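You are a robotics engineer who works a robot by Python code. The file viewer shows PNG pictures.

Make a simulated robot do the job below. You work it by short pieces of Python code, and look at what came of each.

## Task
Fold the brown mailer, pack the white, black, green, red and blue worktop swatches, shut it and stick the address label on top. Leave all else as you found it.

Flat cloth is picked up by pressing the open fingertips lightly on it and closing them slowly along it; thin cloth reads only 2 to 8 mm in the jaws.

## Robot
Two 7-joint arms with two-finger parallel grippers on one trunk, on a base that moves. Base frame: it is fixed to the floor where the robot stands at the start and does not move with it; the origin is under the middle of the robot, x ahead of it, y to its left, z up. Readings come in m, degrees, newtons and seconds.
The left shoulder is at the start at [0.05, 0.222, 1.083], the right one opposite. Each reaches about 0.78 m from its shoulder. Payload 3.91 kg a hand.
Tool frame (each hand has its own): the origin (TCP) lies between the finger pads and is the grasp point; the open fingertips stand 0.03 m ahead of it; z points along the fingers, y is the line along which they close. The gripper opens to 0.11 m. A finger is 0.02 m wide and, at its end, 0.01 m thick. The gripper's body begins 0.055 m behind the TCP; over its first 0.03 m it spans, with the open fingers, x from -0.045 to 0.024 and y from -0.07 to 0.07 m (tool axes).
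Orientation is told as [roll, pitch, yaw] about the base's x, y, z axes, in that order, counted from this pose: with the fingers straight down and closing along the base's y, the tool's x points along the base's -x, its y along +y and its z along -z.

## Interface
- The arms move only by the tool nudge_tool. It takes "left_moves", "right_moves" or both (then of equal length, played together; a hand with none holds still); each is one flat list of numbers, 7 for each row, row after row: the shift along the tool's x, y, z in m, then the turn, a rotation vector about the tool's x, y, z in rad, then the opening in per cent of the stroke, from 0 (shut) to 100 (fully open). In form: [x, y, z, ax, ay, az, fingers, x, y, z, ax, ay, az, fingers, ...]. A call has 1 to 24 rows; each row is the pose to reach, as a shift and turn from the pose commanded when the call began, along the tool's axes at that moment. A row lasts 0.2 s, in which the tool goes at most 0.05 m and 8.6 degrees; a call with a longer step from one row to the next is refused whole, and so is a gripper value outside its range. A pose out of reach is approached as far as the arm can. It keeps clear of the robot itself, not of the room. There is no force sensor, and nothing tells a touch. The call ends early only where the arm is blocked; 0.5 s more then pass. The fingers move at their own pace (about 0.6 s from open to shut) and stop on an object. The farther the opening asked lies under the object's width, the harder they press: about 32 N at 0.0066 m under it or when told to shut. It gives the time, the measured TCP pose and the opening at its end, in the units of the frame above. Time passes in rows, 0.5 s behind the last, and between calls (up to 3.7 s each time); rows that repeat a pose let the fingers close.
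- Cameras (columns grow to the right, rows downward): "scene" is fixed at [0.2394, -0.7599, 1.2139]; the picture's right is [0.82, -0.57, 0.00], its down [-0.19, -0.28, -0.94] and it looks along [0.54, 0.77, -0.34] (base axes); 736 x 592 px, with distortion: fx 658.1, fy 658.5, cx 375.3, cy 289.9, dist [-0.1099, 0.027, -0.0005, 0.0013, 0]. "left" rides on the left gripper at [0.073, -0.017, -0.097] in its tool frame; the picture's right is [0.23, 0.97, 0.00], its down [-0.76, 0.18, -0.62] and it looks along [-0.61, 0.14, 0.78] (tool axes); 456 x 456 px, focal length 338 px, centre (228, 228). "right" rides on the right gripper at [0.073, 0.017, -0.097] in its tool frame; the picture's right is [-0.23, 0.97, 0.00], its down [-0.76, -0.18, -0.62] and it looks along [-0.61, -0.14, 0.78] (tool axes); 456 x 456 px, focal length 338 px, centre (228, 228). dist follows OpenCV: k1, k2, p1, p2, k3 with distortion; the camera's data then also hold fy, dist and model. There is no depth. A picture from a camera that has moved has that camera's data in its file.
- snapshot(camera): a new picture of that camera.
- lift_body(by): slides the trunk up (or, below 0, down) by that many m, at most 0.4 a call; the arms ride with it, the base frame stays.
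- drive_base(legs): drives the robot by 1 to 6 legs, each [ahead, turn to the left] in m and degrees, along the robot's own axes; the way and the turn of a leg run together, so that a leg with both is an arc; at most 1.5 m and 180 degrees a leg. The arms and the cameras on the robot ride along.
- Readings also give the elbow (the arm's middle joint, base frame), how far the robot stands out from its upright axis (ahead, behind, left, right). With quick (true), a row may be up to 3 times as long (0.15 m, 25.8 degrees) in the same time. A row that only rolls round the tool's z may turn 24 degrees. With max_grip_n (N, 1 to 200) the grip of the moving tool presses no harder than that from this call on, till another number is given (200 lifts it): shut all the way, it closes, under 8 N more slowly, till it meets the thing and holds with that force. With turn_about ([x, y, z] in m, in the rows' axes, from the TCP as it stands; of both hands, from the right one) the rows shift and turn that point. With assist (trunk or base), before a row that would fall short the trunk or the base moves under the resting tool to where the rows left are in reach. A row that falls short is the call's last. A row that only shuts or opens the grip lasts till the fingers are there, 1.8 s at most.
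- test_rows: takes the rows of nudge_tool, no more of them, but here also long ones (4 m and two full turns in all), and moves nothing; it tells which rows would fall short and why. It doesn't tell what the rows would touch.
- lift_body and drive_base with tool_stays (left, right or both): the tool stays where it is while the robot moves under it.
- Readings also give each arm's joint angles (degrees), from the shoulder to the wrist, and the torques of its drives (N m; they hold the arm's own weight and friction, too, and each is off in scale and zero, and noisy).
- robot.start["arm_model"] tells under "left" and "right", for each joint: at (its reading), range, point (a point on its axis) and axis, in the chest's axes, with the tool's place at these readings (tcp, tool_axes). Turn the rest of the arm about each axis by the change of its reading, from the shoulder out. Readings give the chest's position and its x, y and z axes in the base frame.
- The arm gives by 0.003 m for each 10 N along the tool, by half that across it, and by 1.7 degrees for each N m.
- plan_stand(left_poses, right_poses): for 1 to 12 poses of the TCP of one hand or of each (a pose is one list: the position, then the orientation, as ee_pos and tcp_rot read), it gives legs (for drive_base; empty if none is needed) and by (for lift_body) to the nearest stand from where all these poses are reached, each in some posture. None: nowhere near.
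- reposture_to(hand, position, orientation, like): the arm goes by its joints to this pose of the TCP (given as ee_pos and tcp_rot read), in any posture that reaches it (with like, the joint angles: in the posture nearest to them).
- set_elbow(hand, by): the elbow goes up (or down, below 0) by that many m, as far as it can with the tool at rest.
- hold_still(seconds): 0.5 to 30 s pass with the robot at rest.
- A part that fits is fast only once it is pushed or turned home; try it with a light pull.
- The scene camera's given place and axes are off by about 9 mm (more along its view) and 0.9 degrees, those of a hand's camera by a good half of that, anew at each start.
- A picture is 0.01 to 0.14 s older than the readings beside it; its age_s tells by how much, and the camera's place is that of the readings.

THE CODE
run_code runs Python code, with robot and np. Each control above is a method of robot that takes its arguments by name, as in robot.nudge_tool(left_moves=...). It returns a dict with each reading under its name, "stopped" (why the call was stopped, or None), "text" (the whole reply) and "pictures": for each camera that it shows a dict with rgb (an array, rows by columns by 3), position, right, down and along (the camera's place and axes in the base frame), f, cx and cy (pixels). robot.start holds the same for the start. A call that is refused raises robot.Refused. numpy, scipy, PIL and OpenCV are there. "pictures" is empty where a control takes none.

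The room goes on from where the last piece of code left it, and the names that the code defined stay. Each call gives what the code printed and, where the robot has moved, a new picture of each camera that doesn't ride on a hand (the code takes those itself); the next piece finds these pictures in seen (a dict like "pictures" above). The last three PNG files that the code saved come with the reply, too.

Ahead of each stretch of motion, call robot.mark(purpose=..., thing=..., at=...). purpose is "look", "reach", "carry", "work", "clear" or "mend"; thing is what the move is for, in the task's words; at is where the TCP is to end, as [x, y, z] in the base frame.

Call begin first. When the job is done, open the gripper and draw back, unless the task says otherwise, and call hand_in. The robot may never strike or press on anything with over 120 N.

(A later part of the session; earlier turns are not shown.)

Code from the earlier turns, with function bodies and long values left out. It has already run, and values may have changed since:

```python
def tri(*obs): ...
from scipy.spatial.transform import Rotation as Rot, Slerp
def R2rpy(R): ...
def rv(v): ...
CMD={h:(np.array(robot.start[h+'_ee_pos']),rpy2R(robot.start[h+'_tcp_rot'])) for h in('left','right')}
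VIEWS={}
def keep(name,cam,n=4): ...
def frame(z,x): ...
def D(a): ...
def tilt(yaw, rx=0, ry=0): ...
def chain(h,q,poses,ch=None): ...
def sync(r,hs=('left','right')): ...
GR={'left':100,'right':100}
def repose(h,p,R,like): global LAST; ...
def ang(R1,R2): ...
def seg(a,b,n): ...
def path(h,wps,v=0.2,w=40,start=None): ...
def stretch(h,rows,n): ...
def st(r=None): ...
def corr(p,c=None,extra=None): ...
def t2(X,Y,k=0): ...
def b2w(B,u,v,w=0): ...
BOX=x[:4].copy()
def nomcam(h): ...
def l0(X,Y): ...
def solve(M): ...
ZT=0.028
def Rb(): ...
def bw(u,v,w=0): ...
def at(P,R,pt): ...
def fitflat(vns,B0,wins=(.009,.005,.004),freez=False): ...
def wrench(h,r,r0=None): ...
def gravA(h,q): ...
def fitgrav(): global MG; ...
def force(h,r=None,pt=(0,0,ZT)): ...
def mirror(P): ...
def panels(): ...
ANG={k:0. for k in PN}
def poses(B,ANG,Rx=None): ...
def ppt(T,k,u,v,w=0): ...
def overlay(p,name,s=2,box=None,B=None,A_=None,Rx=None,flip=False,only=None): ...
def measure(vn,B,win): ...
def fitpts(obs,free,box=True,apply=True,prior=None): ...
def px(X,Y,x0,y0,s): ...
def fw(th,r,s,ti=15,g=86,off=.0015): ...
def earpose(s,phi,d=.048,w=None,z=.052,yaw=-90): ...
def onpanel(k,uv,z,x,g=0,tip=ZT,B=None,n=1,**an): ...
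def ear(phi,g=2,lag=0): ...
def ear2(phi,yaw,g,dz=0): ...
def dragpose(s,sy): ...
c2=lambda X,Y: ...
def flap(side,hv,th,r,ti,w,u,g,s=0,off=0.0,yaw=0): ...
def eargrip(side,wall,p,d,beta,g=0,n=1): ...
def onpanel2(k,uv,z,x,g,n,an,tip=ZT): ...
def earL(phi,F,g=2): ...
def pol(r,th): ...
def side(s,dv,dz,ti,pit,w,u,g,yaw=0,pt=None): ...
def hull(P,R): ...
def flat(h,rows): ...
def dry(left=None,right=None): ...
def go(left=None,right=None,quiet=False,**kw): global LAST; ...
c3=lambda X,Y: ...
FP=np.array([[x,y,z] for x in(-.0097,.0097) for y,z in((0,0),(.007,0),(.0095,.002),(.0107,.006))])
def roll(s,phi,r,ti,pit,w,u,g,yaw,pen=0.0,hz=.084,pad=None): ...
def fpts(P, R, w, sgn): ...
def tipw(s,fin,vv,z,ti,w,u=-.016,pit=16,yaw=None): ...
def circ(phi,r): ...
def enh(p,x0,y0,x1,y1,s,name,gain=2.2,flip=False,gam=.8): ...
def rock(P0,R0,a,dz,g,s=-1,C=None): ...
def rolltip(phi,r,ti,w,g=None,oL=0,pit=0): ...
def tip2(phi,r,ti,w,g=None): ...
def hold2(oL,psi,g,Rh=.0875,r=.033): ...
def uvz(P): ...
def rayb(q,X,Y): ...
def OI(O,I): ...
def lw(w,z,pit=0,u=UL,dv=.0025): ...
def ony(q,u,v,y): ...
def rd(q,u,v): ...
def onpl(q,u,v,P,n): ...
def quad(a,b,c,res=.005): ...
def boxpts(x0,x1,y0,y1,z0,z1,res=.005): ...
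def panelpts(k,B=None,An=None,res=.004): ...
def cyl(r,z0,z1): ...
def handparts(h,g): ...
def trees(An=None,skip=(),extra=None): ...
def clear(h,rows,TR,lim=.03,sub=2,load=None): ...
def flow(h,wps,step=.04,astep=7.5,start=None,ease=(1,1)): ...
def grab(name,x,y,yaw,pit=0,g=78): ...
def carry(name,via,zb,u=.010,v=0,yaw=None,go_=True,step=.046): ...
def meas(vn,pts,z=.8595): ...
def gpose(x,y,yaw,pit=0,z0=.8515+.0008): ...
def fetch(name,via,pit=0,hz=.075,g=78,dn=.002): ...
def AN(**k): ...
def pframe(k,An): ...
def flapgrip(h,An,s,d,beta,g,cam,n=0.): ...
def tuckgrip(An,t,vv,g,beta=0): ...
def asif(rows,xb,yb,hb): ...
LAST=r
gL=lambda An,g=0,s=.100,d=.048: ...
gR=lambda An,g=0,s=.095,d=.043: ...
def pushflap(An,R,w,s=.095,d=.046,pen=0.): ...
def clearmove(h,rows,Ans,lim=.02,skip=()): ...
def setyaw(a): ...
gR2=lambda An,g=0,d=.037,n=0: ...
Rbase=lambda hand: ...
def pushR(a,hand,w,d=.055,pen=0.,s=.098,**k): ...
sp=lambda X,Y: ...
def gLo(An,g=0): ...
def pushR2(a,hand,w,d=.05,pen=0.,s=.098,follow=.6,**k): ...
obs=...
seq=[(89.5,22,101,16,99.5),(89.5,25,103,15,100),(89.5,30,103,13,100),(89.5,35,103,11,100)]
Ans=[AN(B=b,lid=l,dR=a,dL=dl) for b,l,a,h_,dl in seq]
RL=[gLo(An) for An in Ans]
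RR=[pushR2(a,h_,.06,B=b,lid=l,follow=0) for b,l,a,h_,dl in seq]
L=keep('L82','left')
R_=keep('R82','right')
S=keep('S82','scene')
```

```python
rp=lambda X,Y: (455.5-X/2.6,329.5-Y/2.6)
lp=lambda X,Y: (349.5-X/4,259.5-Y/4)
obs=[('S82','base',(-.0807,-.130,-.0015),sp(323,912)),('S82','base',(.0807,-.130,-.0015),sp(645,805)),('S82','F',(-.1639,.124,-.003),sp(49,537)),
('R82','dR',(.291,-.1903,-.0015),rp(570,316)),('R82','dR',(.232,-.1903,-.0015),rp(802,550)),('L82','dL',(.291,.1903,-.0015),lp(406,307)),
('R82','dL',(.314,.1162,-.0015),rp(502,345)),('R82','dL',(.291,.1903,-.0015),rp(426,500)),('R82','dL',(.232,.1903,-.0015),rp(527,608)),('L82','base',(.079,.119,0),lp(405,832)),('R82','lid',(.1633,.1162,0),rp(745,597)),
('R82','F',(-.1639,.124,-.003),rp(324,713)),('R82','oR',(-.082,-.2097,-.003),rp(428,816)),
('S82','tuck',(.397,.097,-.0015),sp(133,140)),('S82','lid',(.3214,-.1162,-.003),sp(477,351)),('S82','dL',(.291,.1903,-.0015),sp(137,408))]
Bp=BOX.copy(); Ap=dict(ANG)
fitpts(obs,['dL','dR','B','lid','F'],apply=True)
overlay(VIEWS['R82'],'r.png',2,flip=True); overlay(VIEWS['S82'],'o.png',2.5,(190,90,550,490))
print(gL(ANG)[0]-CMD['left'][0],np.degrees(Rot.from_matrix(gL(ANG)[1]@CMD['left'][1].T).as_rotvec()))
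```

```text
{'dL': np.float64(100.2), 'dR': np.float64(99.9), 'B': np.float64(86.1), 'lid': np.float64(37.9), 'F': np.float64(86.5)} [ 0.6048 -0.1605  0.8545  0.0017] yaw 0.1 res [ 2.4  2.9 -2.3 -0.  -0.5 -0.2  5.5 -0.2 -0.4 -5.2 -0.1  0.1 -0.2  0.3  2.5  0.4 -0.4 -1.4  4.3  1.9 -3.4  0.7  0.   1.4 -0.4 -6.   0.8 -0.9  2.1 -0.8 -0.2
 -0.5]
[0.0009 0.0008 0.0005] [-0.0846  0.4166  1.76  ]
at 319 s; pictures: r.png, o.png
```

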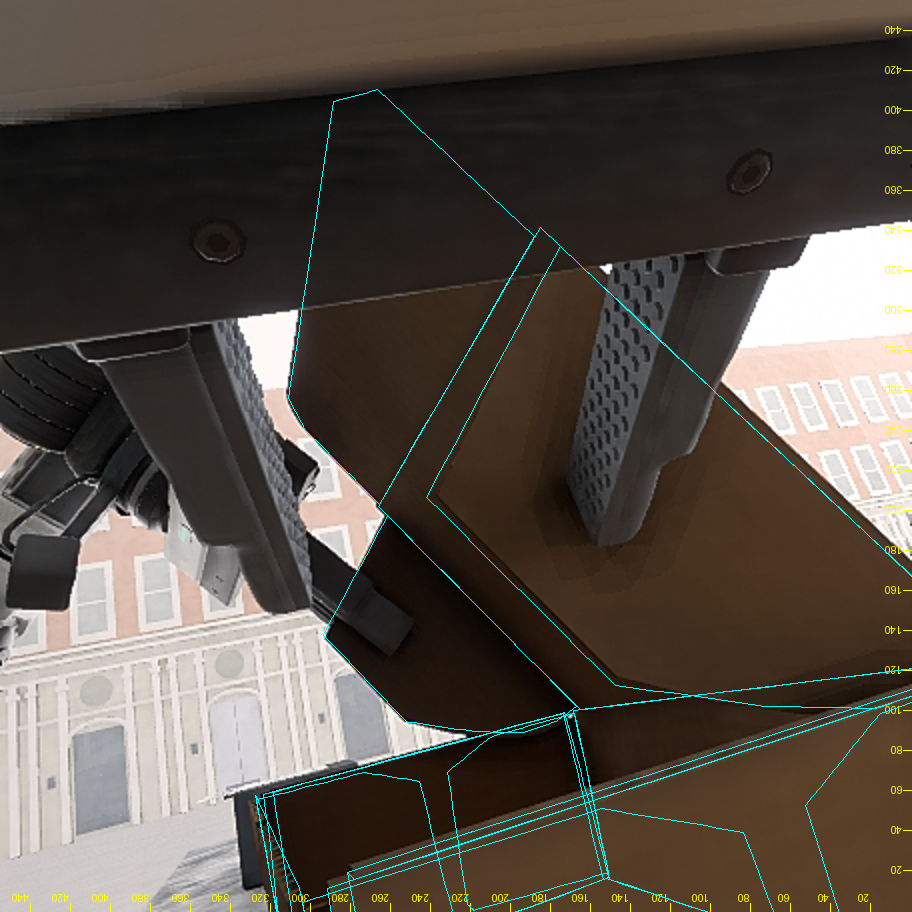

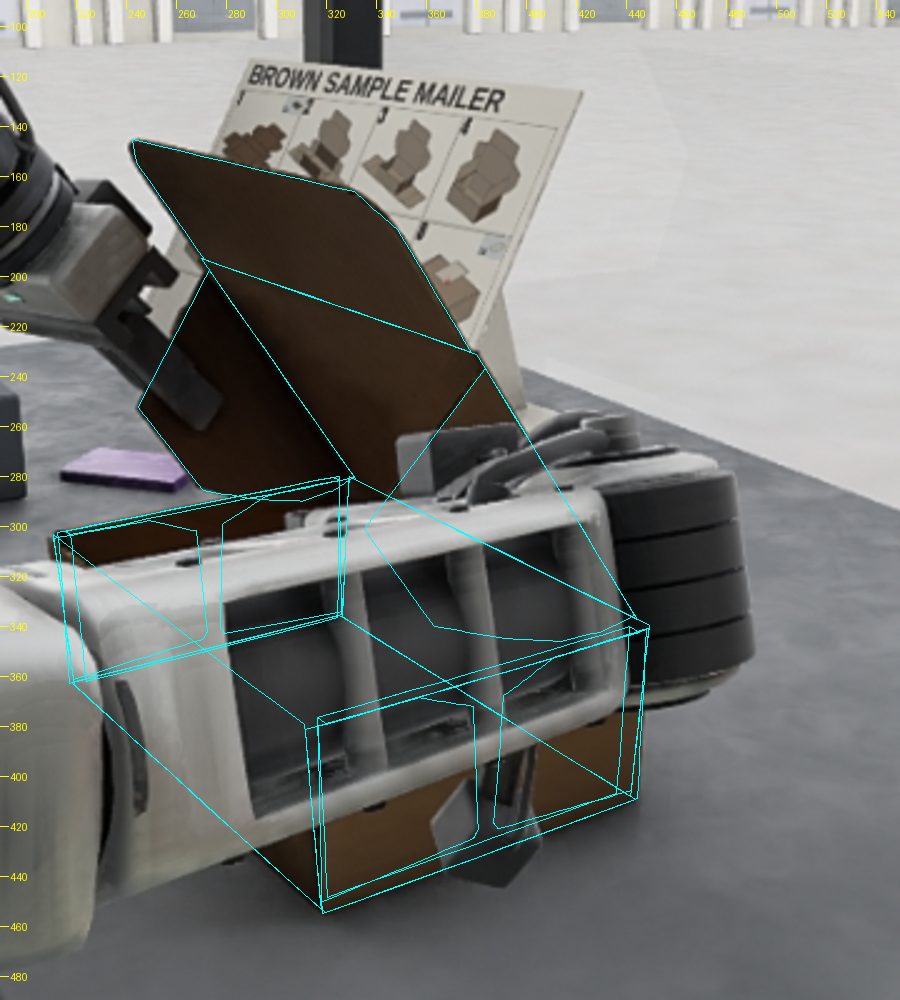

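```python
def AE(e,tk=0,**k): return AN(lid=180-e-ANG['B'],tuck=tk,**k)
def lidturn(pose,da):
    T=poses(BOX,ANG); h=ppt(T,'lid',.16325,0,-.0015); Q=rv(-Rb()[:,1]*D(da)); return (h+Q@(pose[0]-h),Q@pose[1],pose[2])
e0=180-ANG['B']-ANG['lid']; print(e0)
cl=(CMD['left'][0],CMD['left'][1],0)
print(lidturn(cl,12)[0]-gL(AE(e0-12))[0])
E1=43.
RL=[lidturn(cl,e0-e) for e in(52,47.5,44.5,E1)]
oR=np.zeros(3); p=pushR2(100,11,.06,follow=0); oR=CMD['right'][0]-p[0]; print(oR,ang(p[1],CMD['right'][1]))
RR=[pushR2(100,10,.06,follow=0,lid=180-e-ANG['B']) for e in(52,47.5,44.5)]
pre=tuckgrip(AE(E1),.045,.135,40); gp=tuckgrip(AE(E1),.045,.085,30)
print(pre[0],R2rpy(pre[1]),ang(pre[1],RR[-1][1]))
mid=(RR[-1][0]+[0,-.022,.015],RR[-1][1],50)
RR2=RR+flow('right',[mid,pre],start=RR[-1],ease=(0,0))
RR2+=flow('right',[gp],start=RR2[-1],step=.03,ease=(0,1))
dry(RL,RR2)
clear('right',RR2[3:],trees(AE(E1,dR=92)),.025)
roll=[tuckgrip(AE(e,tk),.045,.085,0) for e,tk in zip(np.linspace(E1,35,8),np.linspace(0,95,8))]
print(dry(None,[RR2[3],pre,gp]+roll))
clearmove('right',roll,[AE(e,tk,dR=90,dL=90) for e,tk in zip(np.linspace(E1,35,8),np.linspace(0,95,8))])
```

```text
55.91551402182438
[-0.0006 -0.0008 -0.0009]
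[-0.0077 -0.0003 -0.0025] 3.7345541524989483
[ 0.5438 -0.3236  1.075 ] [ -90.      -43.     -179.9019] 56.050862211289584
dry 15 rows: every row is in reach
right clearance: {'fing-dR': (17, 1.5), 'fing-lid': (18, 2.5), 'fing-tuck': (17, 11)}
dry 11 rows: every row is in reach
every row is in reach
right {'f+|tuck': (4, 1), 'f-|tuck': (4, 0), 'f+|dR': (3, 7)}
at 319 s; pictures: scene
```

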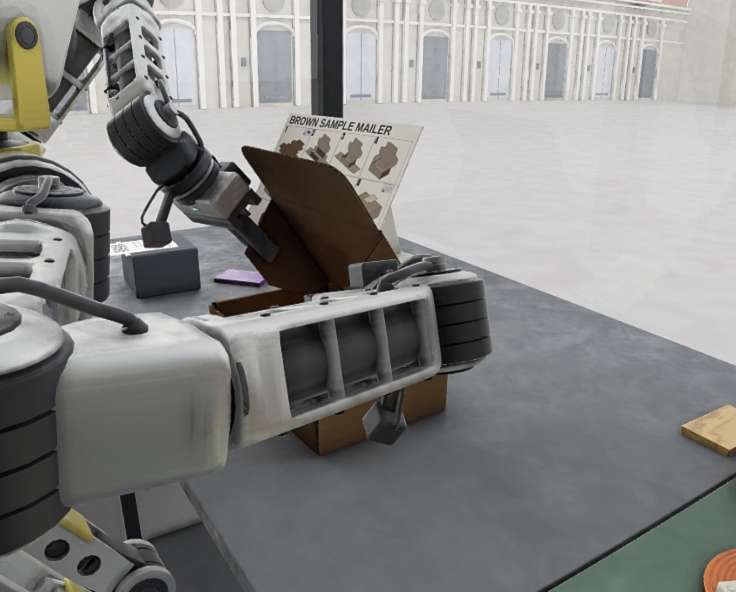

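```python
robot.mark(purpose='work',thing='brown mailer lid',at=RL[-1][0].tolist())
go(RL,RR+[RR[-1]],quiet=True)
ANG.update(AE(E1))
p=keep('R83','right',2); enh(p,0,0,456,330,2.2,'r0.png',gain=2.2,flip=True)
st(); print(force('left'),force('right'))
S=keep('S83','scene'); overlay(S,'o.png',2.5,(190,90,550,490))
```

```text
left [0.5614, -0.0535, 0.9855] [-11.6, -54.3, 15.5] w 0.002 err mm [-0.5  0.3  1.3] deg [0.2 0.2 0.7] q [144, -14, -106, 129, 79, -79, 152] tq [6.67, 4.38, 3.67, -3.8, -1.02, 0.28, 0.1]
right [0.5466, -0.2955, 0.9793] [11.5, -71.1, 69.1] w 0.0597 err mm [1.9 0.9 2.7] deg [ 0.1 -0.1 -0.1] q [82, 110, -92, 122, -19, 66, 91] tq [2.49, 0.97, 5.58, 1.0, 1.24, 0.23, -0.13]
t 320.7 chest [0.2575, -0.0108, 1.0801]
[-0.3 -5.2 -3. ] [-0.5  1.   0.8]
at 321 s; pictures: scene, r0.png, o.png
```

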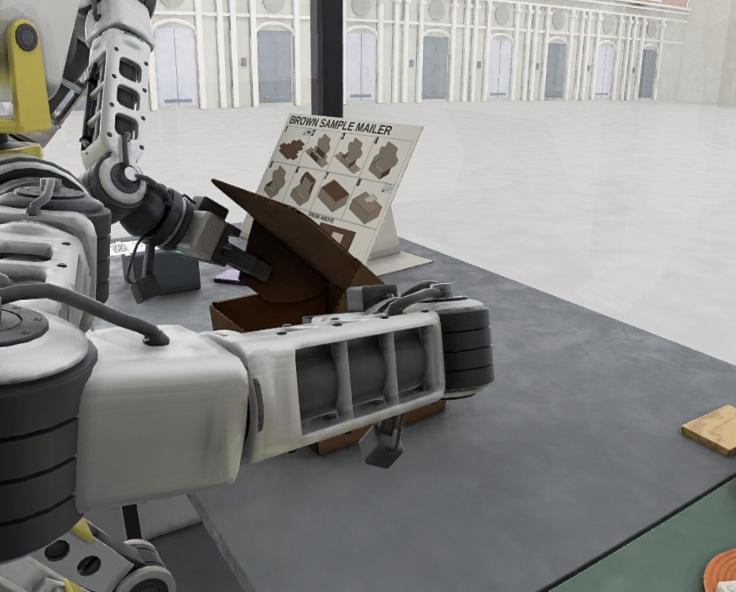

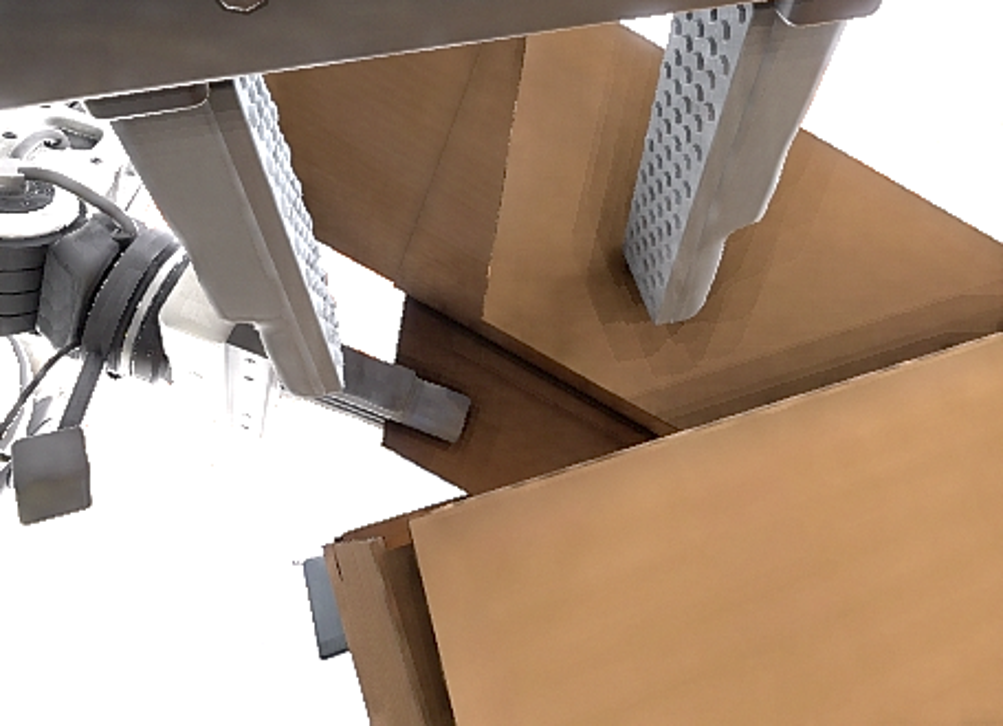

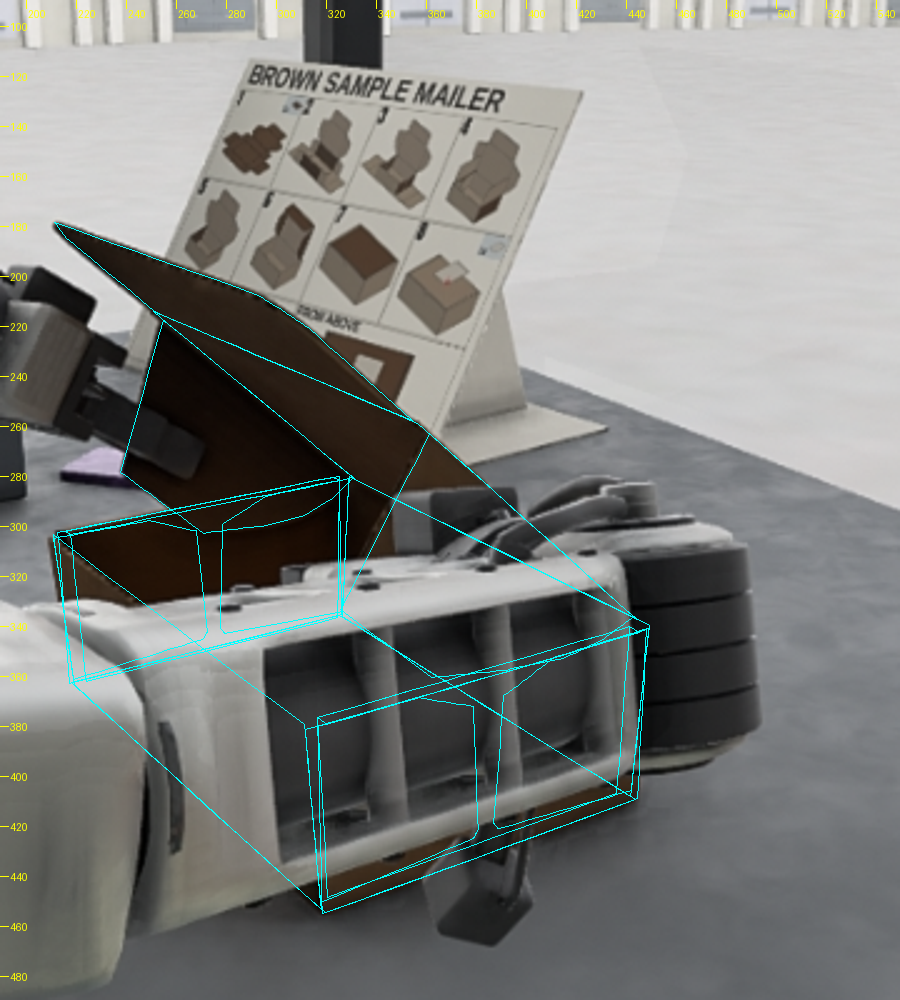

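```python
cur=(CMD['right'][0],CMD['right'][1],GR['right'])
mid=(cur[0]+[0,-.022,.015],cur[1],50)
RR2=flow('right',[mid,pre],ease=(1,0))
RR2+=flow('right',[gp],start=RR2[-1],step=.03,ease=(0,1))
assert 'short' not in dry(None,RR2)
robot.mark(purpose='reach',thing='brown mailer tuck flap',at=gp[0].tolist())
go(None,RR2)
ANG['dR']=90
R_=keep('R84','right');S=keep('S84','scene')
overlay(R_,'r.png',2,flip=True); overlay(S,'o.png',2.5,(190,90,550,490))
```

```text
dry 12 rows: every row is in reach
left [0.5613, -0.0539, 0.9854] [-11.5, -54.3, 15.2] w 0.002 err mm [-0.6 -0.1  1.2] deg [0.3 0.2 0.5] q [144, -14, -106, 129, 78, -79, 152] tq [6.93, 4.23, 3.27, -3.68, -0.98, 0.1, 0.17]
right [0.5443, -0.2728, 1.0773] [-90.0, -43.1, -179.5] w 0.033 err mm [0.6 0.8 2.3] deg [-0.   0.1  0.4] q [96, 105, -96, 120, -2, 74, 44] tq [2.83, -0.64, 5.5, 0.0, 1.03, 0.26, -0.1]
t 323.8 chest [0.2571, -0.0117, 1.0798]
at 324 s; pictures: scene, r.png, o.png
```

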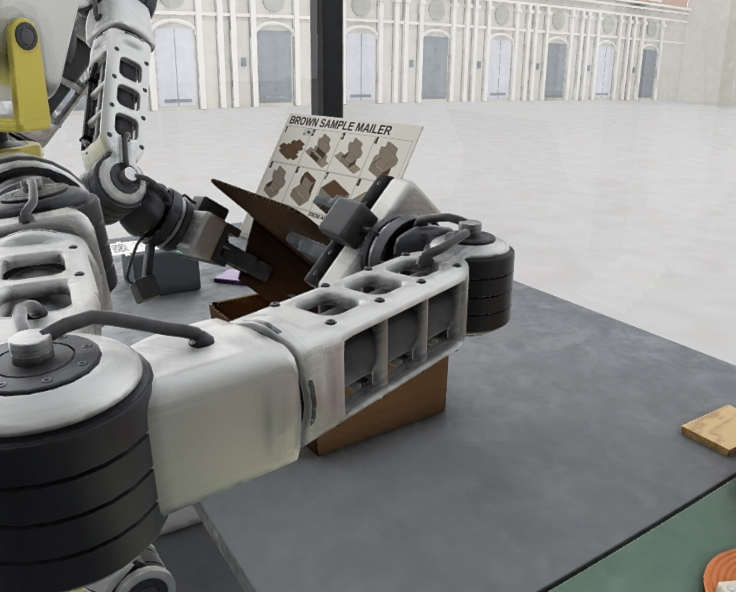

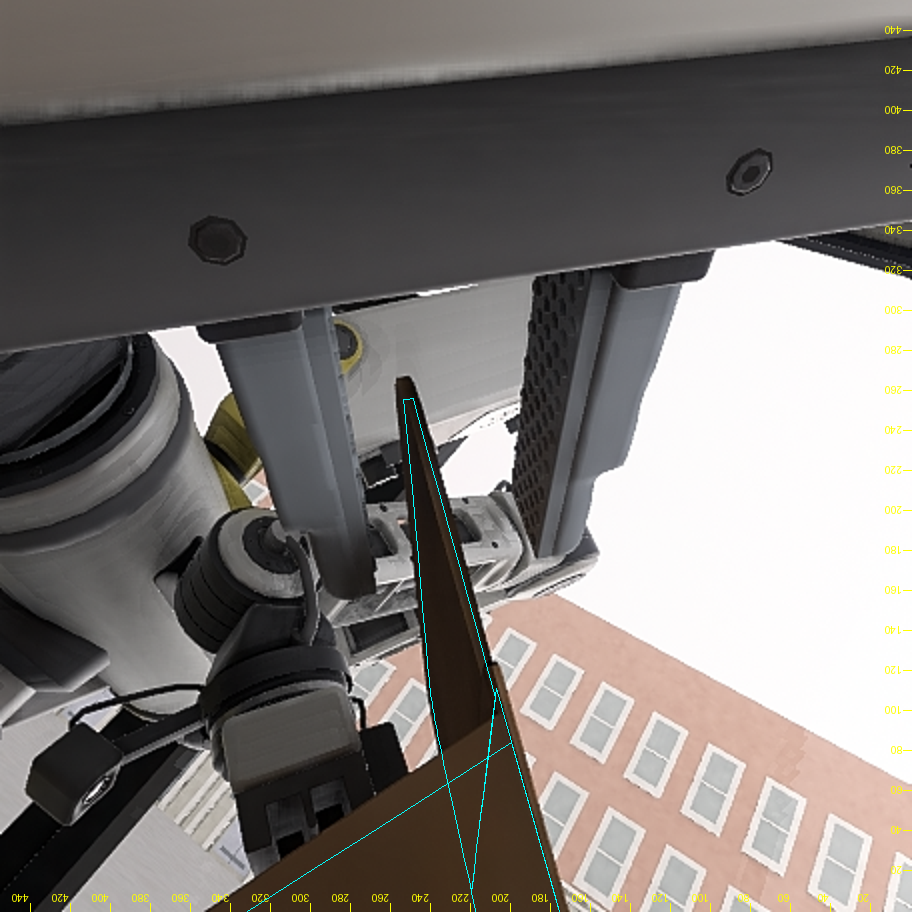

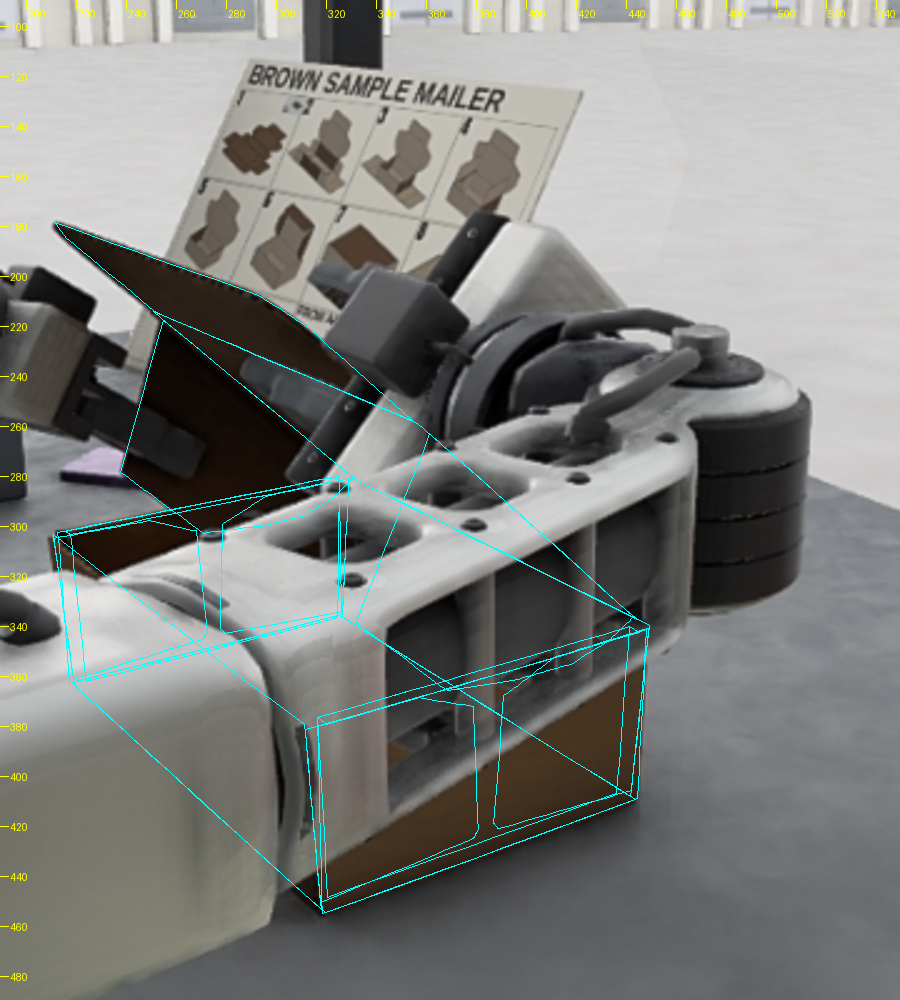

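```python
X,res=tri((corr(VIEWS['R84']),*t2(497,663)),(corr(VIEWS['S83']),*sp(421,421)))
T=poses(BOX,ANG); print(X,res,(X-T['lid'][1])@T['lid'][0])
print(FP)
def straddle(An,phi,tf=.045,vv=.02,pf=0.,pb=0.,w=None):
    """left hand over the lid's front corner; phi = lean of the hand toward the robot; pf,pb = gaps at the front and back finger"""
    T=poses(BOX,An); R=Rb()@tilt(-90,0,-phi); ey=R[:,1]*np.sign(R[:,1]@Rb()[:,0]); ez=R[:,2]; ex=R[:,0]
    nl=-T['lid'][0][:,2]; nt=-T['tuck'][0][:,2]; Ql=ppt(T,'lid',.25,vv,-.003-pb); Qt=ppt(T,'tuck',.3214+tf,vv,-.003-pf)
    Vb=np.outer(FP[:,0],ex)+np.outer(FP[:,1],ey)-np.outer(FP[:,2],ez); Vf=np.outer(FP[:,0],ex)-np.outer(FP[:,1],ey)-np.outer(FP[:,2],ez)
    f=Qt-nt*(Vf@nt).min()          # inner tip edge of the front finger
    ww=-((f-Ql)@nl+(Vb@nl).min())/(ey@nl)
    b=f+ey*ww; sb=(b-T['lid'][1])@T['lid'][0][:,0]-.16325
    straddle.sb=sb
    if w is not None: ww=w
    return (b-ey*ww/2-ez*ZT,R,ww/.001102)
for e,tk,phi in[(35,92,0),(35,92,10),(35,92,-5),(31,102,10),(27,106,15),(22,104,20),(20,100,20)]:
    p=straddle(AE(e,tk),phi); print(e,tk,phi,p[0].round(4),'w',round(p[2]*.001102,4),'sb',round(straddle.sb,4),R2rpy(p[1]).round(1))
```

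```text
[ 0.5744 -0.2804  1.0451] [0.0001, 0.0001] [ 0.3235 -0.1198 -0.0006]
[[-0.0097  0.      0.    ]
 [-0.0097  0.007   0.    ]
 [-0.0097  0.0095  0.002 ]
 [-0.0097  0.0107  0.006 ]
 [ 0.0097  0.      0.    ]
 [ 0.0097  0.007   0.    ]
 [ 0.0097  0.0095  0.002 ]
 [ 0.0097  0.0107  0.006 ]]
35 92 0 [ 0.5763 -0.1405  1.018 ] w 0.0838 sb 0.0909 [  0.    0.  -89.9]
35 92 10 [ 0.563  -0.1406  1.0235] w 0.068 sb 0.1115 [ 10.    0.  -89.9]
35 92 -5 [ 0.5848 -0.1405  1.0137] w 0.0961 sb 0.0763 [ -5.    0.  -89.9]
31 102 10 [ 0.5688 -0.1405  1.0092] w 0.0726 sb 0.097 [ 10.    0.  -89.9]
27 106 15 [ 0.5653 -0.1406  0.9997] w 0.0703 sb 0.0964 [ 15.    0.  -89.9]
22 104 20 [ 0.5588 -0.1406  0.9889] w 0.0708 sb 0.0976 [ 20.    0.  -89.9]
20 100 20 [ 0.557  -0.1406  0.9847] w 0.0744 sb 0.0963 [ 20.    0.  -89.9]
at 324 s; pictures: none, as the robot has not moved
```

```python
def tg(e,tk,g=0,vv=.085,n=0.):
    An=AE(e,tk); T=poses(BOX,An); p=tuckgrip(An,.045,vv,g); return (p[0]+.002*(T['lid'][0][:,0]-T['tuck'][0][:,0])+n*T['tuck'][0][:,2],p[1],g)
def sd(e,tk,phi,**k):
    An=AE(e,tk); T=poses(BOX,An); p=straddle(An,phi,**k); return (p[0]+.002*T['lid'][0][:,0],p[1],p[2])
P0,R0=CMD['left']; zt=R0[:,2]
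E2,TK2=35.,90.
fin=sd(E2,TK2,5,pf=.006,pb=.006); print(fin[0],fin[2])
Rm=R0@rv(Rot.from_matrix(R0.T@fin[1]).as_rotvec()*.45)
W=[(P0-zt*.045+[0,.008,0],R0,22),(P0-zt*.075+[0,.07,.005],R0,30),((.515,.015,1.10),Rm,60),((.555,-.11,1.10),fin[1],92)]
RL=[(P0,R0,20),(P0,R0,20)]; RL+=flow('left',W+[(fin[0]+[0,0,.03],fin[1],92)],start=RL[-1],step=.04,astep=8,ease=(1,1))
k0=6
nr=12; sm=lambda x: x*x*(3-2*x)*.35+x*.65
seqs=[(E1+(E2-E1)*min(1,1.6*sm(k/nr)),TK2*sm(k/nr)) for k in range(1,nr+1)]
allseq=[(E1,0)]*k0+seqs; allseq+=[allseq[-1]]*(len(RL)-len(allseq))
RR=[tg(e,tk) for e,tk in allseq]
print(len(RL),len(RR),max(ang(a[1],b[1]) for a,b in zip(RR,RR[1:])))
dry(RL,RR)
clearmove('left',RL,[AE(e,tk,dL=91,dR=90) for e,tk in allseq],lim=.04)
clearmove('left',RL[5:],[AE(e,tk,dL=91,dR=90) for e,tk in allseq][5:],lim=.04)
for i,r in enumerate(RL): print(i,r[0].round(3),R2rpy(r[1]).round(0),round(r[2]),np.round(allseq[i],1))
```

```text
[ 0.566  -0.1406  1.0271] 76.21479587165413
21 21 10.024189814814815
dry 21 rows: left hand would fall short: row 3, 4, 5, 6, 7, 8, 9, 10, 11, 12, 13, 14, 15, 16, 17, 18 (row 3: the arm would meet the robot's body; short by 0.008 m and 0.0 degrees; another posture of the arm reaches the last pose; with assist the robot looks for a place from which the rows are in reach)
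left {'body|lid': (34, 0), 'body|tuck': (13, 0), 'f+|walls': (21, 0), 'f+|dL': (0, 0), 'f-|walls': (36, 0), 'f-|lid': (37, 0), 'f-|dL': (17, 3), 'f-|tuck': (23, 8), 'f+|lid': (38, 20)}
left {'f-|tuck': (23, 3), 'f+|lid': (38, 15)}
0 [ 0.562 -0.054  0.984] [-12. -54.  15.] 20 [43.  0.]
1 [ 0.562 -0.054  0.984] [-12. -54.  15.] 20 [43.  0.]
2 [ 0.547 -0.053  0.994] [-12. -54.  15.] 21 [43.  0.]
3 [ 0.518 -0.038  1.015] [-12. -54.  15.] 24 [43.  0.]
4 [ 0.505 -0.002  1.024] [-12. -54.  15.] 27 [43.  0.]
5 [0.5   0.016 1.038] [ -9. -53.   9.] 32 [43.  0.]
6 [0.502 0.016 1.052] [ -2. -51.  -2.] 37 [42.2  5.5]
7 [0.504 0.016 1.067] [  3. -48. -13.] 42 [41.3 12.1]
8 [0.506 0.015 1.081] [  7. -44. -22.] 47 [40.2 19.5]
9 [0.51  0.015 1.092] [ 10. -40. -30.] 52 [39.1 27.7]
10 [0.513 0.015 1.099] [ 12. -36. -38.] 57 [37.8 36.2]
11 [0.516 0.014 1.1  ] [ 13. -31. -45.] 62 [36.6 45. ]
12 [0.52  0.008 1.1  ] [ 13. -26. -52.] 66 [35.4 53.8]
13 [ 0.525 -0.005  1.1  ] [ 13. -22. -58.] 70 [35.  62.3]
14 [ 0.53  -0.022  1.1  ] [ 13. -17. -64.] 75 [35.  70.5]
15 [ 0.535 -0.043  1.1  ] [ 11. -13. -71.] 79 [35.  77.9]
16 [ 0.541 -0.065  1.1  ] [ 10.  -8. -77.] 83 [35.  84.5]
17 [ 0.548 -0.087  1.1  ] [  8.  -4. -83.] 87 [35. 90.]
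18 [ 0.554 -0.108  1.1  ] [  5.  -0. -89.] 92 [35. 90.]
19 [ 0.563 -0.132  1.072] [  5.   0. -90.] 92 [35. 90.]
20 [ 0.566 -0.141  1.057] [  5.   0. -90.] 92 [35. 90.]
at 324 s; pictures: scene
```

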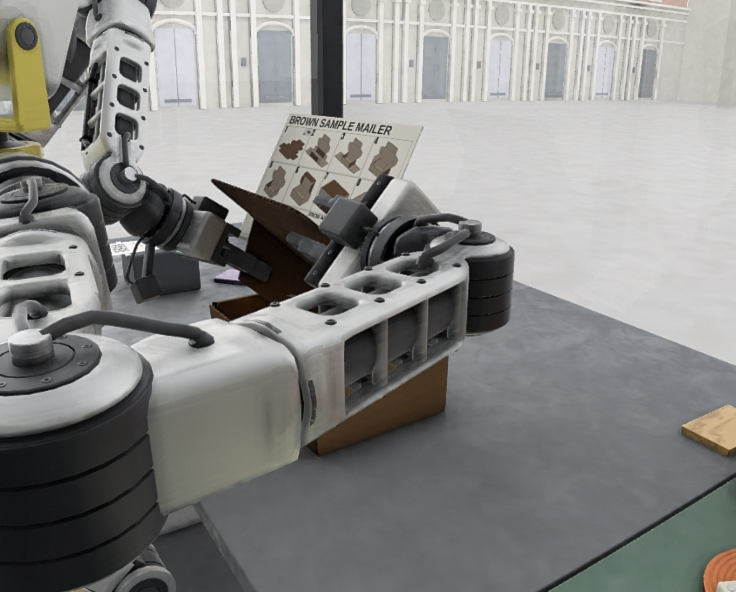

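```python
DB=.08
hd=D(LAST['robot x, y, heading'][2]); sh=-DB*np.array([np.cos(hd),np.sin(hd),0])
P1=P0+sh
Rm=R0@rv(Rot.from_matrix(R0.T@fin[1]).as_rotvec()*.5)
def leftover(P1,R0):
    Rm=R0@rv(Rot.from_matrix(R0.T@fin[1]).as_rotvec()*.5)
    return flow('left',[((.462,-.065,1.05),Rm,50),((.53,-.115,1.095),fin[1],88),(fin[0]+[0,0,.03],fin[1],92)],start=(P1,R0,27),step=.035,astep=8,ease=(1,1))
RL=leftover(P1,R0)
nr=13
seqs=[(E1+(E2-E1)*min(1,1.6*sm(k/nr)),TK2*sm(k/nr)) for k in range(1,nr+1)]
allseq=seqs+[seqs[-1]]*(len(RL)-nr)
RR=[tg(e,tk) for e,tk in allseq]
shf=lambda rows:[(r[0]-sh,r[1],r[2]) for r in rows]
dry(shf(RL),shf(RR))
clearmove('left',RL,[AE(e,tk,dL=90,dR=90) for e,tk in allseq],lim=.04)
ride=[(P0+sh*k/8,R0,27) for k in range(9)]; clearmove('left',ride,[AE(E1,0,dL=90,dR=90)]*9,lim=.04)
for i,r in enumerate(RL): print(i,r[0].round(3),R2rpy(r[1]).round(0),round(r[2]),np.round(allseq[i],1))
print(LAST['robot x, y, heading'])
```

```text
dry 17 rows: every row is in reach
left {'f+|walls': (35, 0), 'f-|walls': (37, 0), 'f+|tuck': (5, 5), 'f-|tuck': (19, 5), 'f+|lid': (38, 16)}
left {'body|lid': (34, 0), 'body|tuck': (13, 0), 'f+|walls': (20, 5), 'f+|dL': (2, 2), 'f-|walls': (26, 6), 'f-|lid': (36, 0), 'f-|dL': (24, 0)}
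0 [ 0.478 -0.056  0.989] [ -9. -54.  10.] 28 [42.3  5. ]
1 [ 0.472 -0.056  0.999] [ -3. -51.  -1.] 32 [41.4 11. ]
2 [ 0.468 -0.057  1.01 ] [  2. -48. -11.] 35 [40.5 17.8]
3 [ 0.465 -0.058  1.019] [  6. -45. -20.] 38 [39.4 25.1]
4 [ 0.463 -0.06   1.028] [  9. -41. -29.] 41 [38.3 32.9]
5 [ 0.462 -0.062  1.037] [ 11. -37. -36.] 45 [37.2 40.9]
6 [ 0.462 -0.064  1.045] [ 13. -32. -43.] 48 [36.  49.1]
7 [ 0.462 -0.066  1.053] [ 13. -28. -50.] 52 [35.  57.1]
8 [ 0.466 -0.07   1.061] [ 13. -24. -56.] 57 [35.  64.9]
9 [ 0.472 -0.075  1.07 ] [ 13. -19. -62.] 63 [35.  72.2]
10 [ 0.482 -0.082  1.078] [ 12. -15. -68.] 68 [35. 79.]
11 [ 0.493 -0.09   1.085] [ 11. -11. -74.] 74 [35. 85.]
12 [ 0.506 -0.098  1.091] [  9.  -6. -80.] 79 [35. 90.]
13 [ 0.52  -0.108  1.094] [  7.  -3. -86.] 84 [35. 90.]
14 [ 0.538 -0.121  1.091] [  5.   0. -90.] 89 [35. 90.]
15 [ 0.557 -0.134  1.068] [  5.   0. -90.] 91 [35. 90.]
16 [ 0.566 -0.141  1.057] [  5.   0. -90.] 92 [35. 90.]
[0.2546, -0.0133, 1.4]
at 324 s; pictures: scene
```

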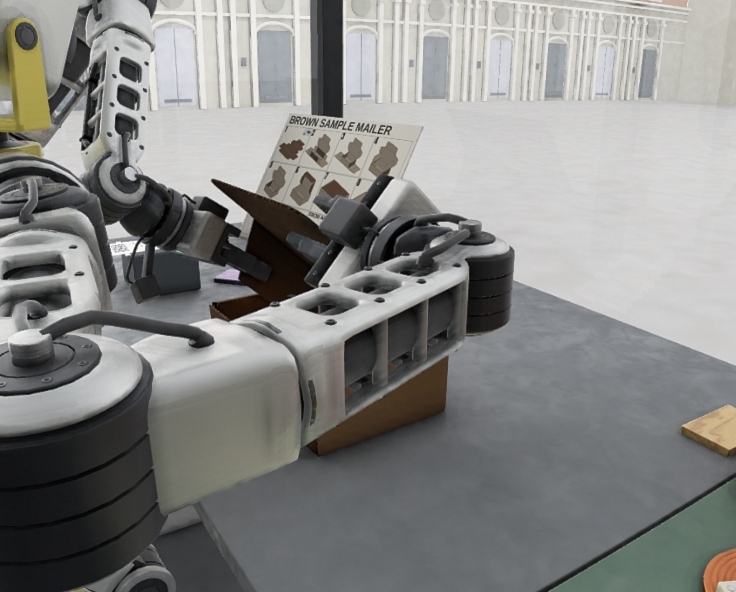

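```python
g0=tg(E1,0)
robot.mark(purpose='reach',thing='brown mailer tuck flap',at=g0[0].tolist())
go(None,[g0],quiet=True); print('right w',LAST['right_grip_width'])
assert LAST['right_grip_width']<.006
DB=.10; sh=-DB*np.array([np.cos(hd),np.sin(hd),0])
robot.mark(purpose='clear',thing='brown mailer dust flap',at=(P0+sh).tolist())
go([(P0,R0,27)],None)
print(force('left'),force('right'))
S=keep('S85','scene',2); L=keep('L85','left',2); enh(L,100,0,400,300,3,'l.png',gain=2.5,flip=True)
```

```text
right w 0.0021
left [0.5615, -0.0555, 0.9844] [-11.9, -54.3, 15.2] w 0.0303 err mm [-0.4 -1.7  0.2] deg [0.1 0.1 0.2] q [143, -14, -106, 129, 78, -78, 153] tq [7.29, 4.21, 2.0, -2.84, -0.48, -0.51, 0.19]
right [0.5445, -0.2735, 1.0771] [-90.1, -43.1, -179.7] w 0.0019 err mm [0.8 0.1 2.1] deg [0.1 0.1 0.1] q [96, 105, -96, 120, -2, 74, 44] tq [3.21, -1.6, 5.13, 0.42, 0.92, 0.35, -0.14]
t 324.9 chest [0.2571, -0.0119, 1.0799]
[ 1.1 -0.8 -2.6] [-1.5  0.1 -1. ]
at 325 s; pictures: scene, l.png
```

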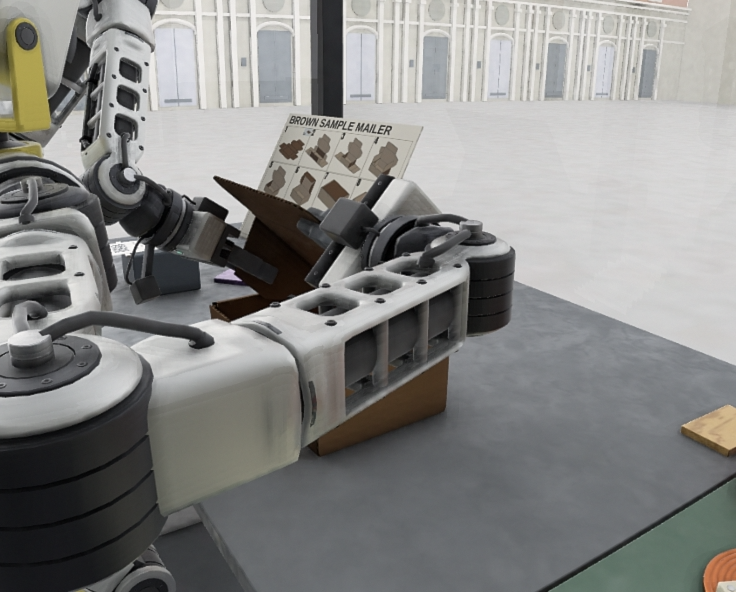

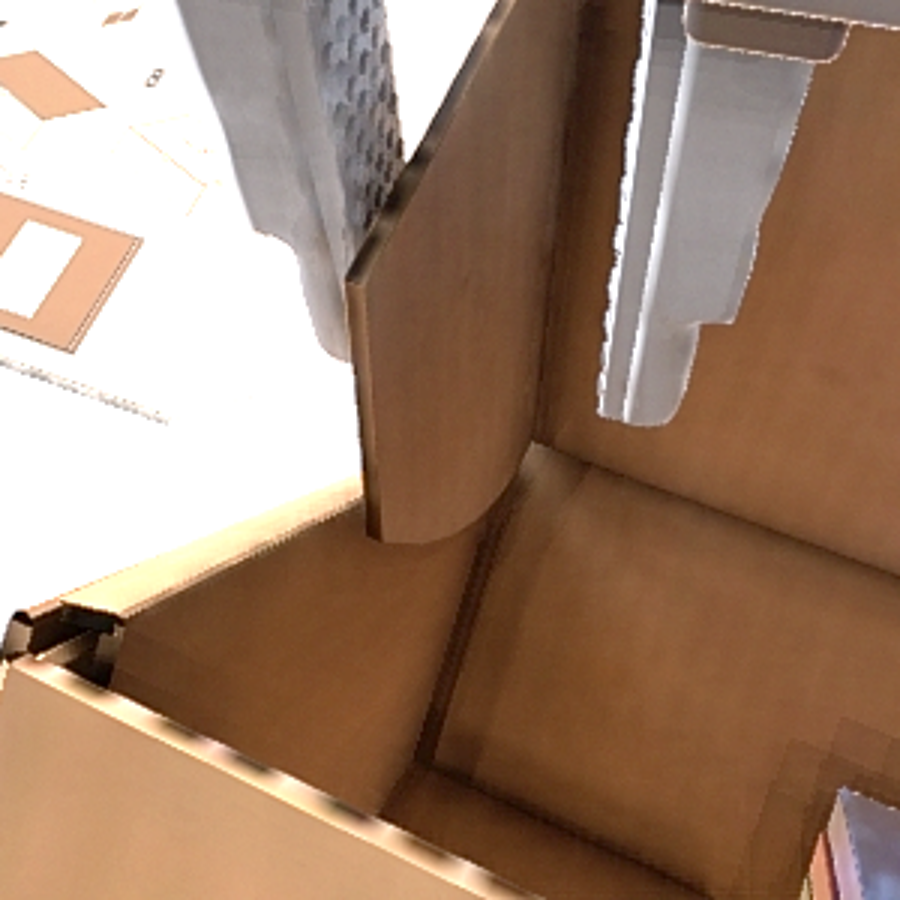

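```python
robot.mark(purpose='clear',thing='brown mailer dust flap',at=(P0+sh).tolist())
r=robot.drive_base(legs=[[-DB,0]],tool_stays='right'); LAST=r; print(r['stopped'],r['robot x, y, heading'])
print('right moved by',(np.array(r['right_ee_pos'])-CMD['right'][0]).round(4))
sync(r); st()
S=keep('S86','scene'); L=keep('L86','left'); R_=keep('R86','right')
overlay(L,'l.png',2,flip=True); overlay(S,'o.png',2.5,(190,90,550,490))
```

```text
None [0.1563, -0.0128, 1.4]
right moved by [-0.0021 -0.0002  0.0007]
left [0.4596, -0.0588, 0.9839] [-12.0, -54.5, 15.2] w 0.0303 err mm [0. 0. 0.] deg [0. 0. 0.] q [143, -14, -106, 129, 78, -78, 153] tq [7.03, 4.66, 2.05, -3.32, -0.44, -0.51, 0.21]
right [0.5416, -0.2738, 1.0757] [-90.1, -43.1, -179.9] w 0.0019 err mm [0. 0. 0.] deg [0. 0. 0.] q [94, 86, -95, 101, 0, 73, 42] tq [6.52, -0.74, 5.91, 0.43, 0.74, 0.16, -0.06]
t 327.6 chest [0.1547, -0.0144, 1.0805]
at 328 s; pictures: scene, l.png, o.png
```

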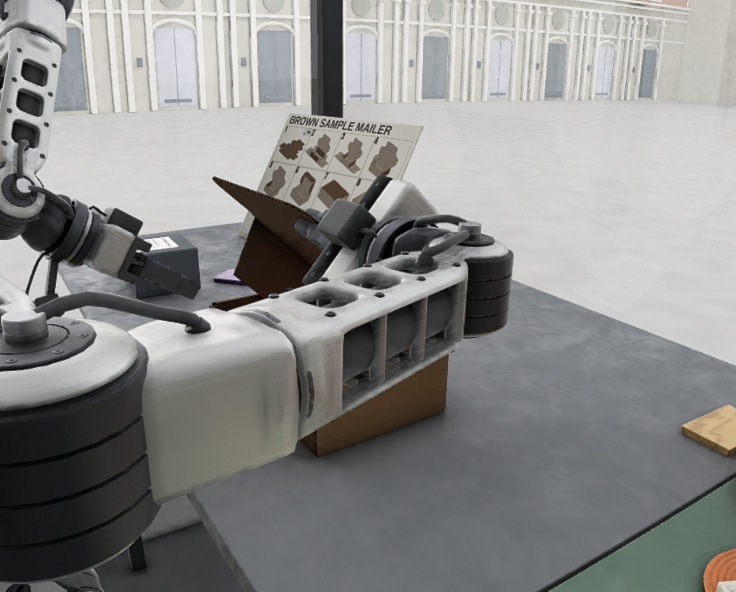

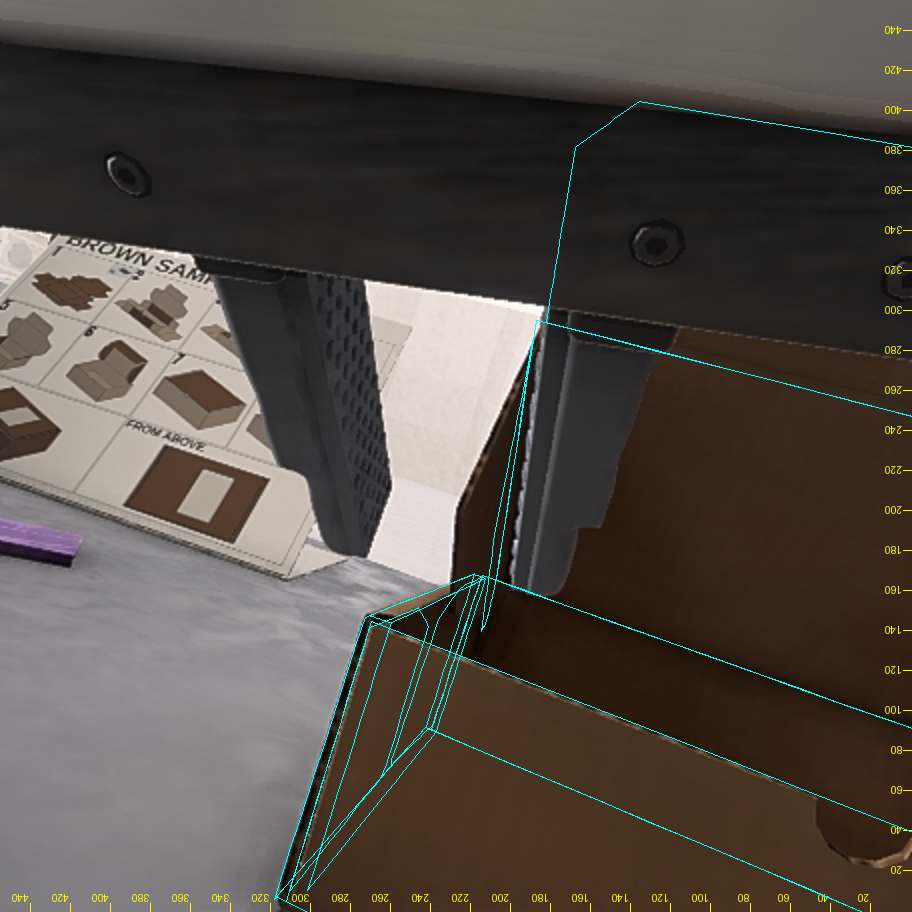

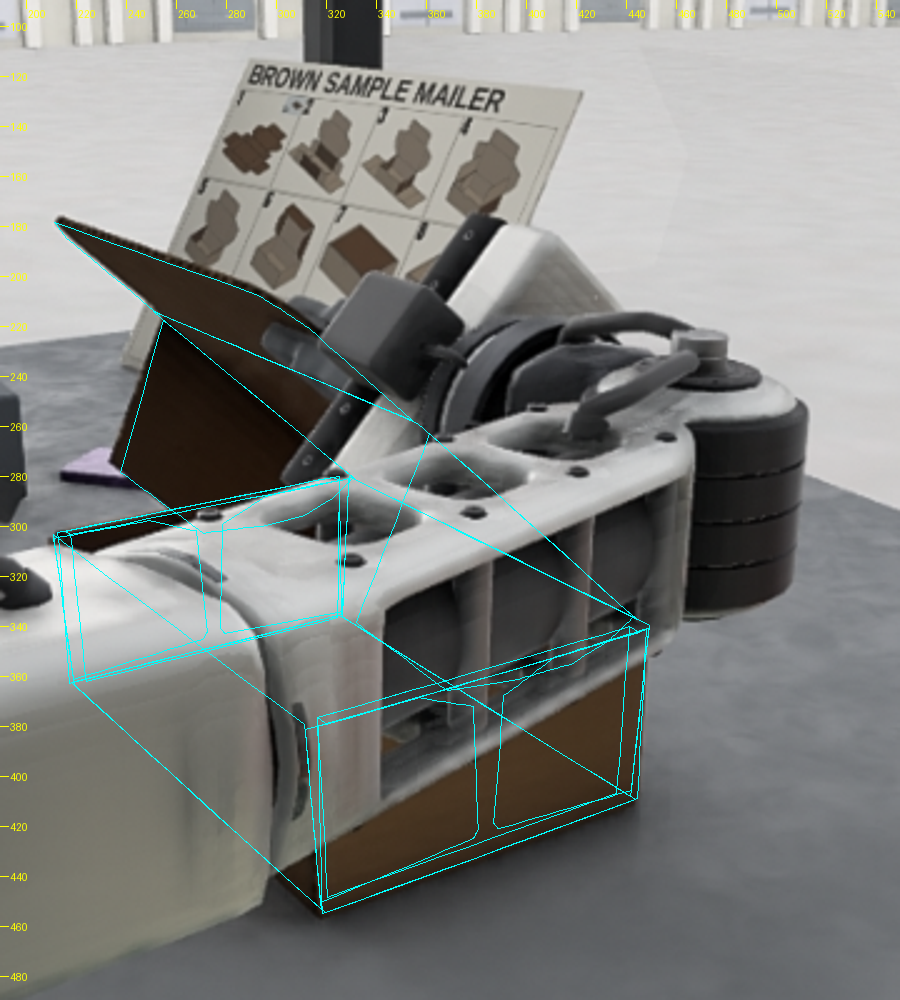

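```python
ANG['dL']=89
off=CMD['right'][0]-tg(E1,0)[0]; off[2]-=.0015; print(off)
tgo=lambda e,tk,**k:(lambda p:(p[0]+off,p[1],p[2]))(tg(e,tk,**k))
fin=sd(E2,TK2,5,pf=.007,pb=.007); fin=(fin[0]+[-.001,0,0],fin[1],fin[2])
P1,R1=CMD['left']; Rm=R1@rv(Rot.from_matrix(R1.T@fin[1]).as_rotvec()*.5)
RL=flow('left',[((.446,-.066,1.05),Rm,50),((.525,-.115,1.095),fin[1],88),(fin[0]+[0,0,.03],fin[1],92)],step=.035,astep=8,ease=(1,1))
nr=13
seqs=[(E1+(E2-E1)*min(1,1.6*sm(k/nr)),TK2*sm(k/nr)) for k in range(1,nr+1)]
RL=[(P1,R1,27)]*1+RL
allseq=seqs+[seqs[-1]]*(len(RL)-nr)
RR=[tgo(e,tk) for e,tk in allseq]
t_=dry(RL,RR)
clearmove('left',RL,[AE(e,tk,dL=90,dR=90) for e,tk in allseq],lim=.04)
assert 'short' not in t_
robot.mark(purpose='work',thing='brown mailer tuck flap',at=RR[-1][0].tolist())
go(RL,RR); ANG.update(AE(E2,TK2)); print(force('left'),force('right'))
S=keep('S87','scene'); L=keep('L87','left'); R_=keep('R87','right')
overlay(L,'l.png',2,flip=True); overlay(R_,'r.png',2,flip=True); overlay(S,'o.png',2.5,(190,90,550,490))
```

```text
[-0.0021 -0.0002 -0.0008]
dry 18 rows: every row is in reach
left {'f+|tuck': (18, 6), 'f-|tuck': (31, 5), 'f+|lid': (38, 17)}
Traceback (most recent call last):
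  File "code153", line 16, in <module>
    go(RL,RR); ANG.update(AE(E2,TK2)); print(force('left'),force('right'))
    ~~^^^^^^^
  File "code51", line 27, in go
    r=robot.nudge_tool(**{h+'_moves':flat(h,rows[i:i+24]) for h,rows in R_.items()},**kw); LAST=r
Refused: row 5 steps farther than a row can; nothing moved
at 328 s; pictures: scene
```

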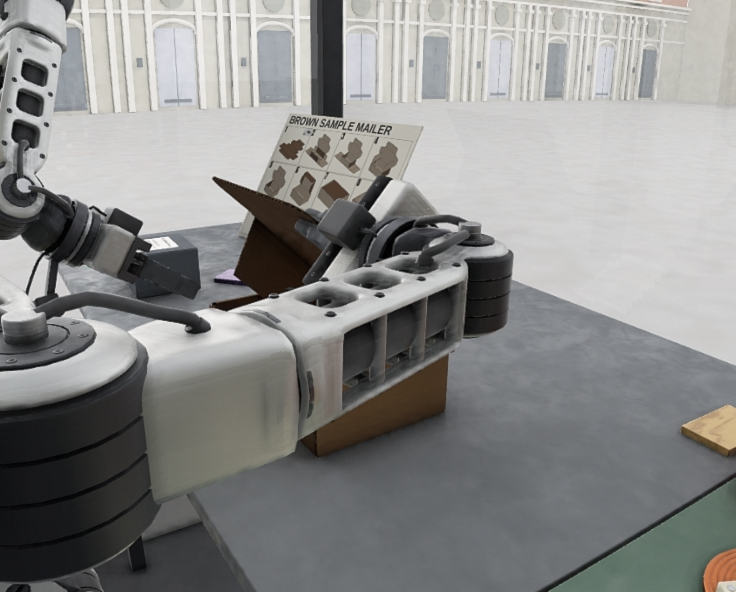

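```python
nr=15
seqs=[(E1+(E2-E1)*min(1,1.4*sm(k/nr)),TK2*sm(k/nr)) for k in range(1,nr+1)]
RL=[(P1,R1,27)]+RL
allseq=seqs+[seqs[-1]]*(len(RL)-nr)
RR=[tgo(e,tk) for e,tk in allseq]
print(max(ang(a[1],b[1]) for a,b in zip(RR,RR[1:])),max(ang(a[1],b[1]) for a,b in zip(RL,RL[1:])))
t_=dry(RL,RR)
clearmove('left',RL,[AE(e,tk,dL=90,dR=90) for e,tk in allseq],lim=.04)
assert 'short' not in t_
robot.mark(purpose='work',thing='brown mailer tuck flap',at=RR[-1][0].tolist())
go(RL,RR); ANG.update(AE(E2,TK2)); print(force('left'),force('right'))
S=keep('S87','scene'); L=keep('L87','left'); R_=keep('R87','right')
overlay(L,'l.png',2,flip=True); overlay(R_,'r.png',2,flip=True); overlay(S,'o.png',2.5,(190,90,550,490))
```

```text
7.922085925925921 7.659251178482077
dry 19 rows: every row is in reach
left {'f+|tuck': (17, 7), 'f-|tuck': (33, 7), 'f+|lid': (38, 18)}
left [0.563, -0.1405, 1.0566] [4.7, -0.2, -90.2] w 0.1011 err mm [-2.   0.1 -1.2] deg [-0.2  0.3 -0.3] q [119, -13, -94, 63, 115, -92, -16] tq [12.16, 3.1, 4.22, -3.11, -0.07, 0.27, 0.14]
right [0.5323, -0.2733, 0.9914] [-89.8, 54.4, 179.9] w 0.0023 err mm [ 0.2  0.5 -0.7] deg [-0.1  0.6 -0.4] q [79, 85, -95, 101, 1, 73, -71] tq [6.92, 2.07, 6.15, 0.46, 1.15, 0.79, -0.35]
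t 331.9 chest [0.1549, -0.0143, 1.0808]
[0.4 0.2 0.1] [-1.9 -2.   1. ]
at 332 s; pictures: scene, l.png, r.png, o.png
```

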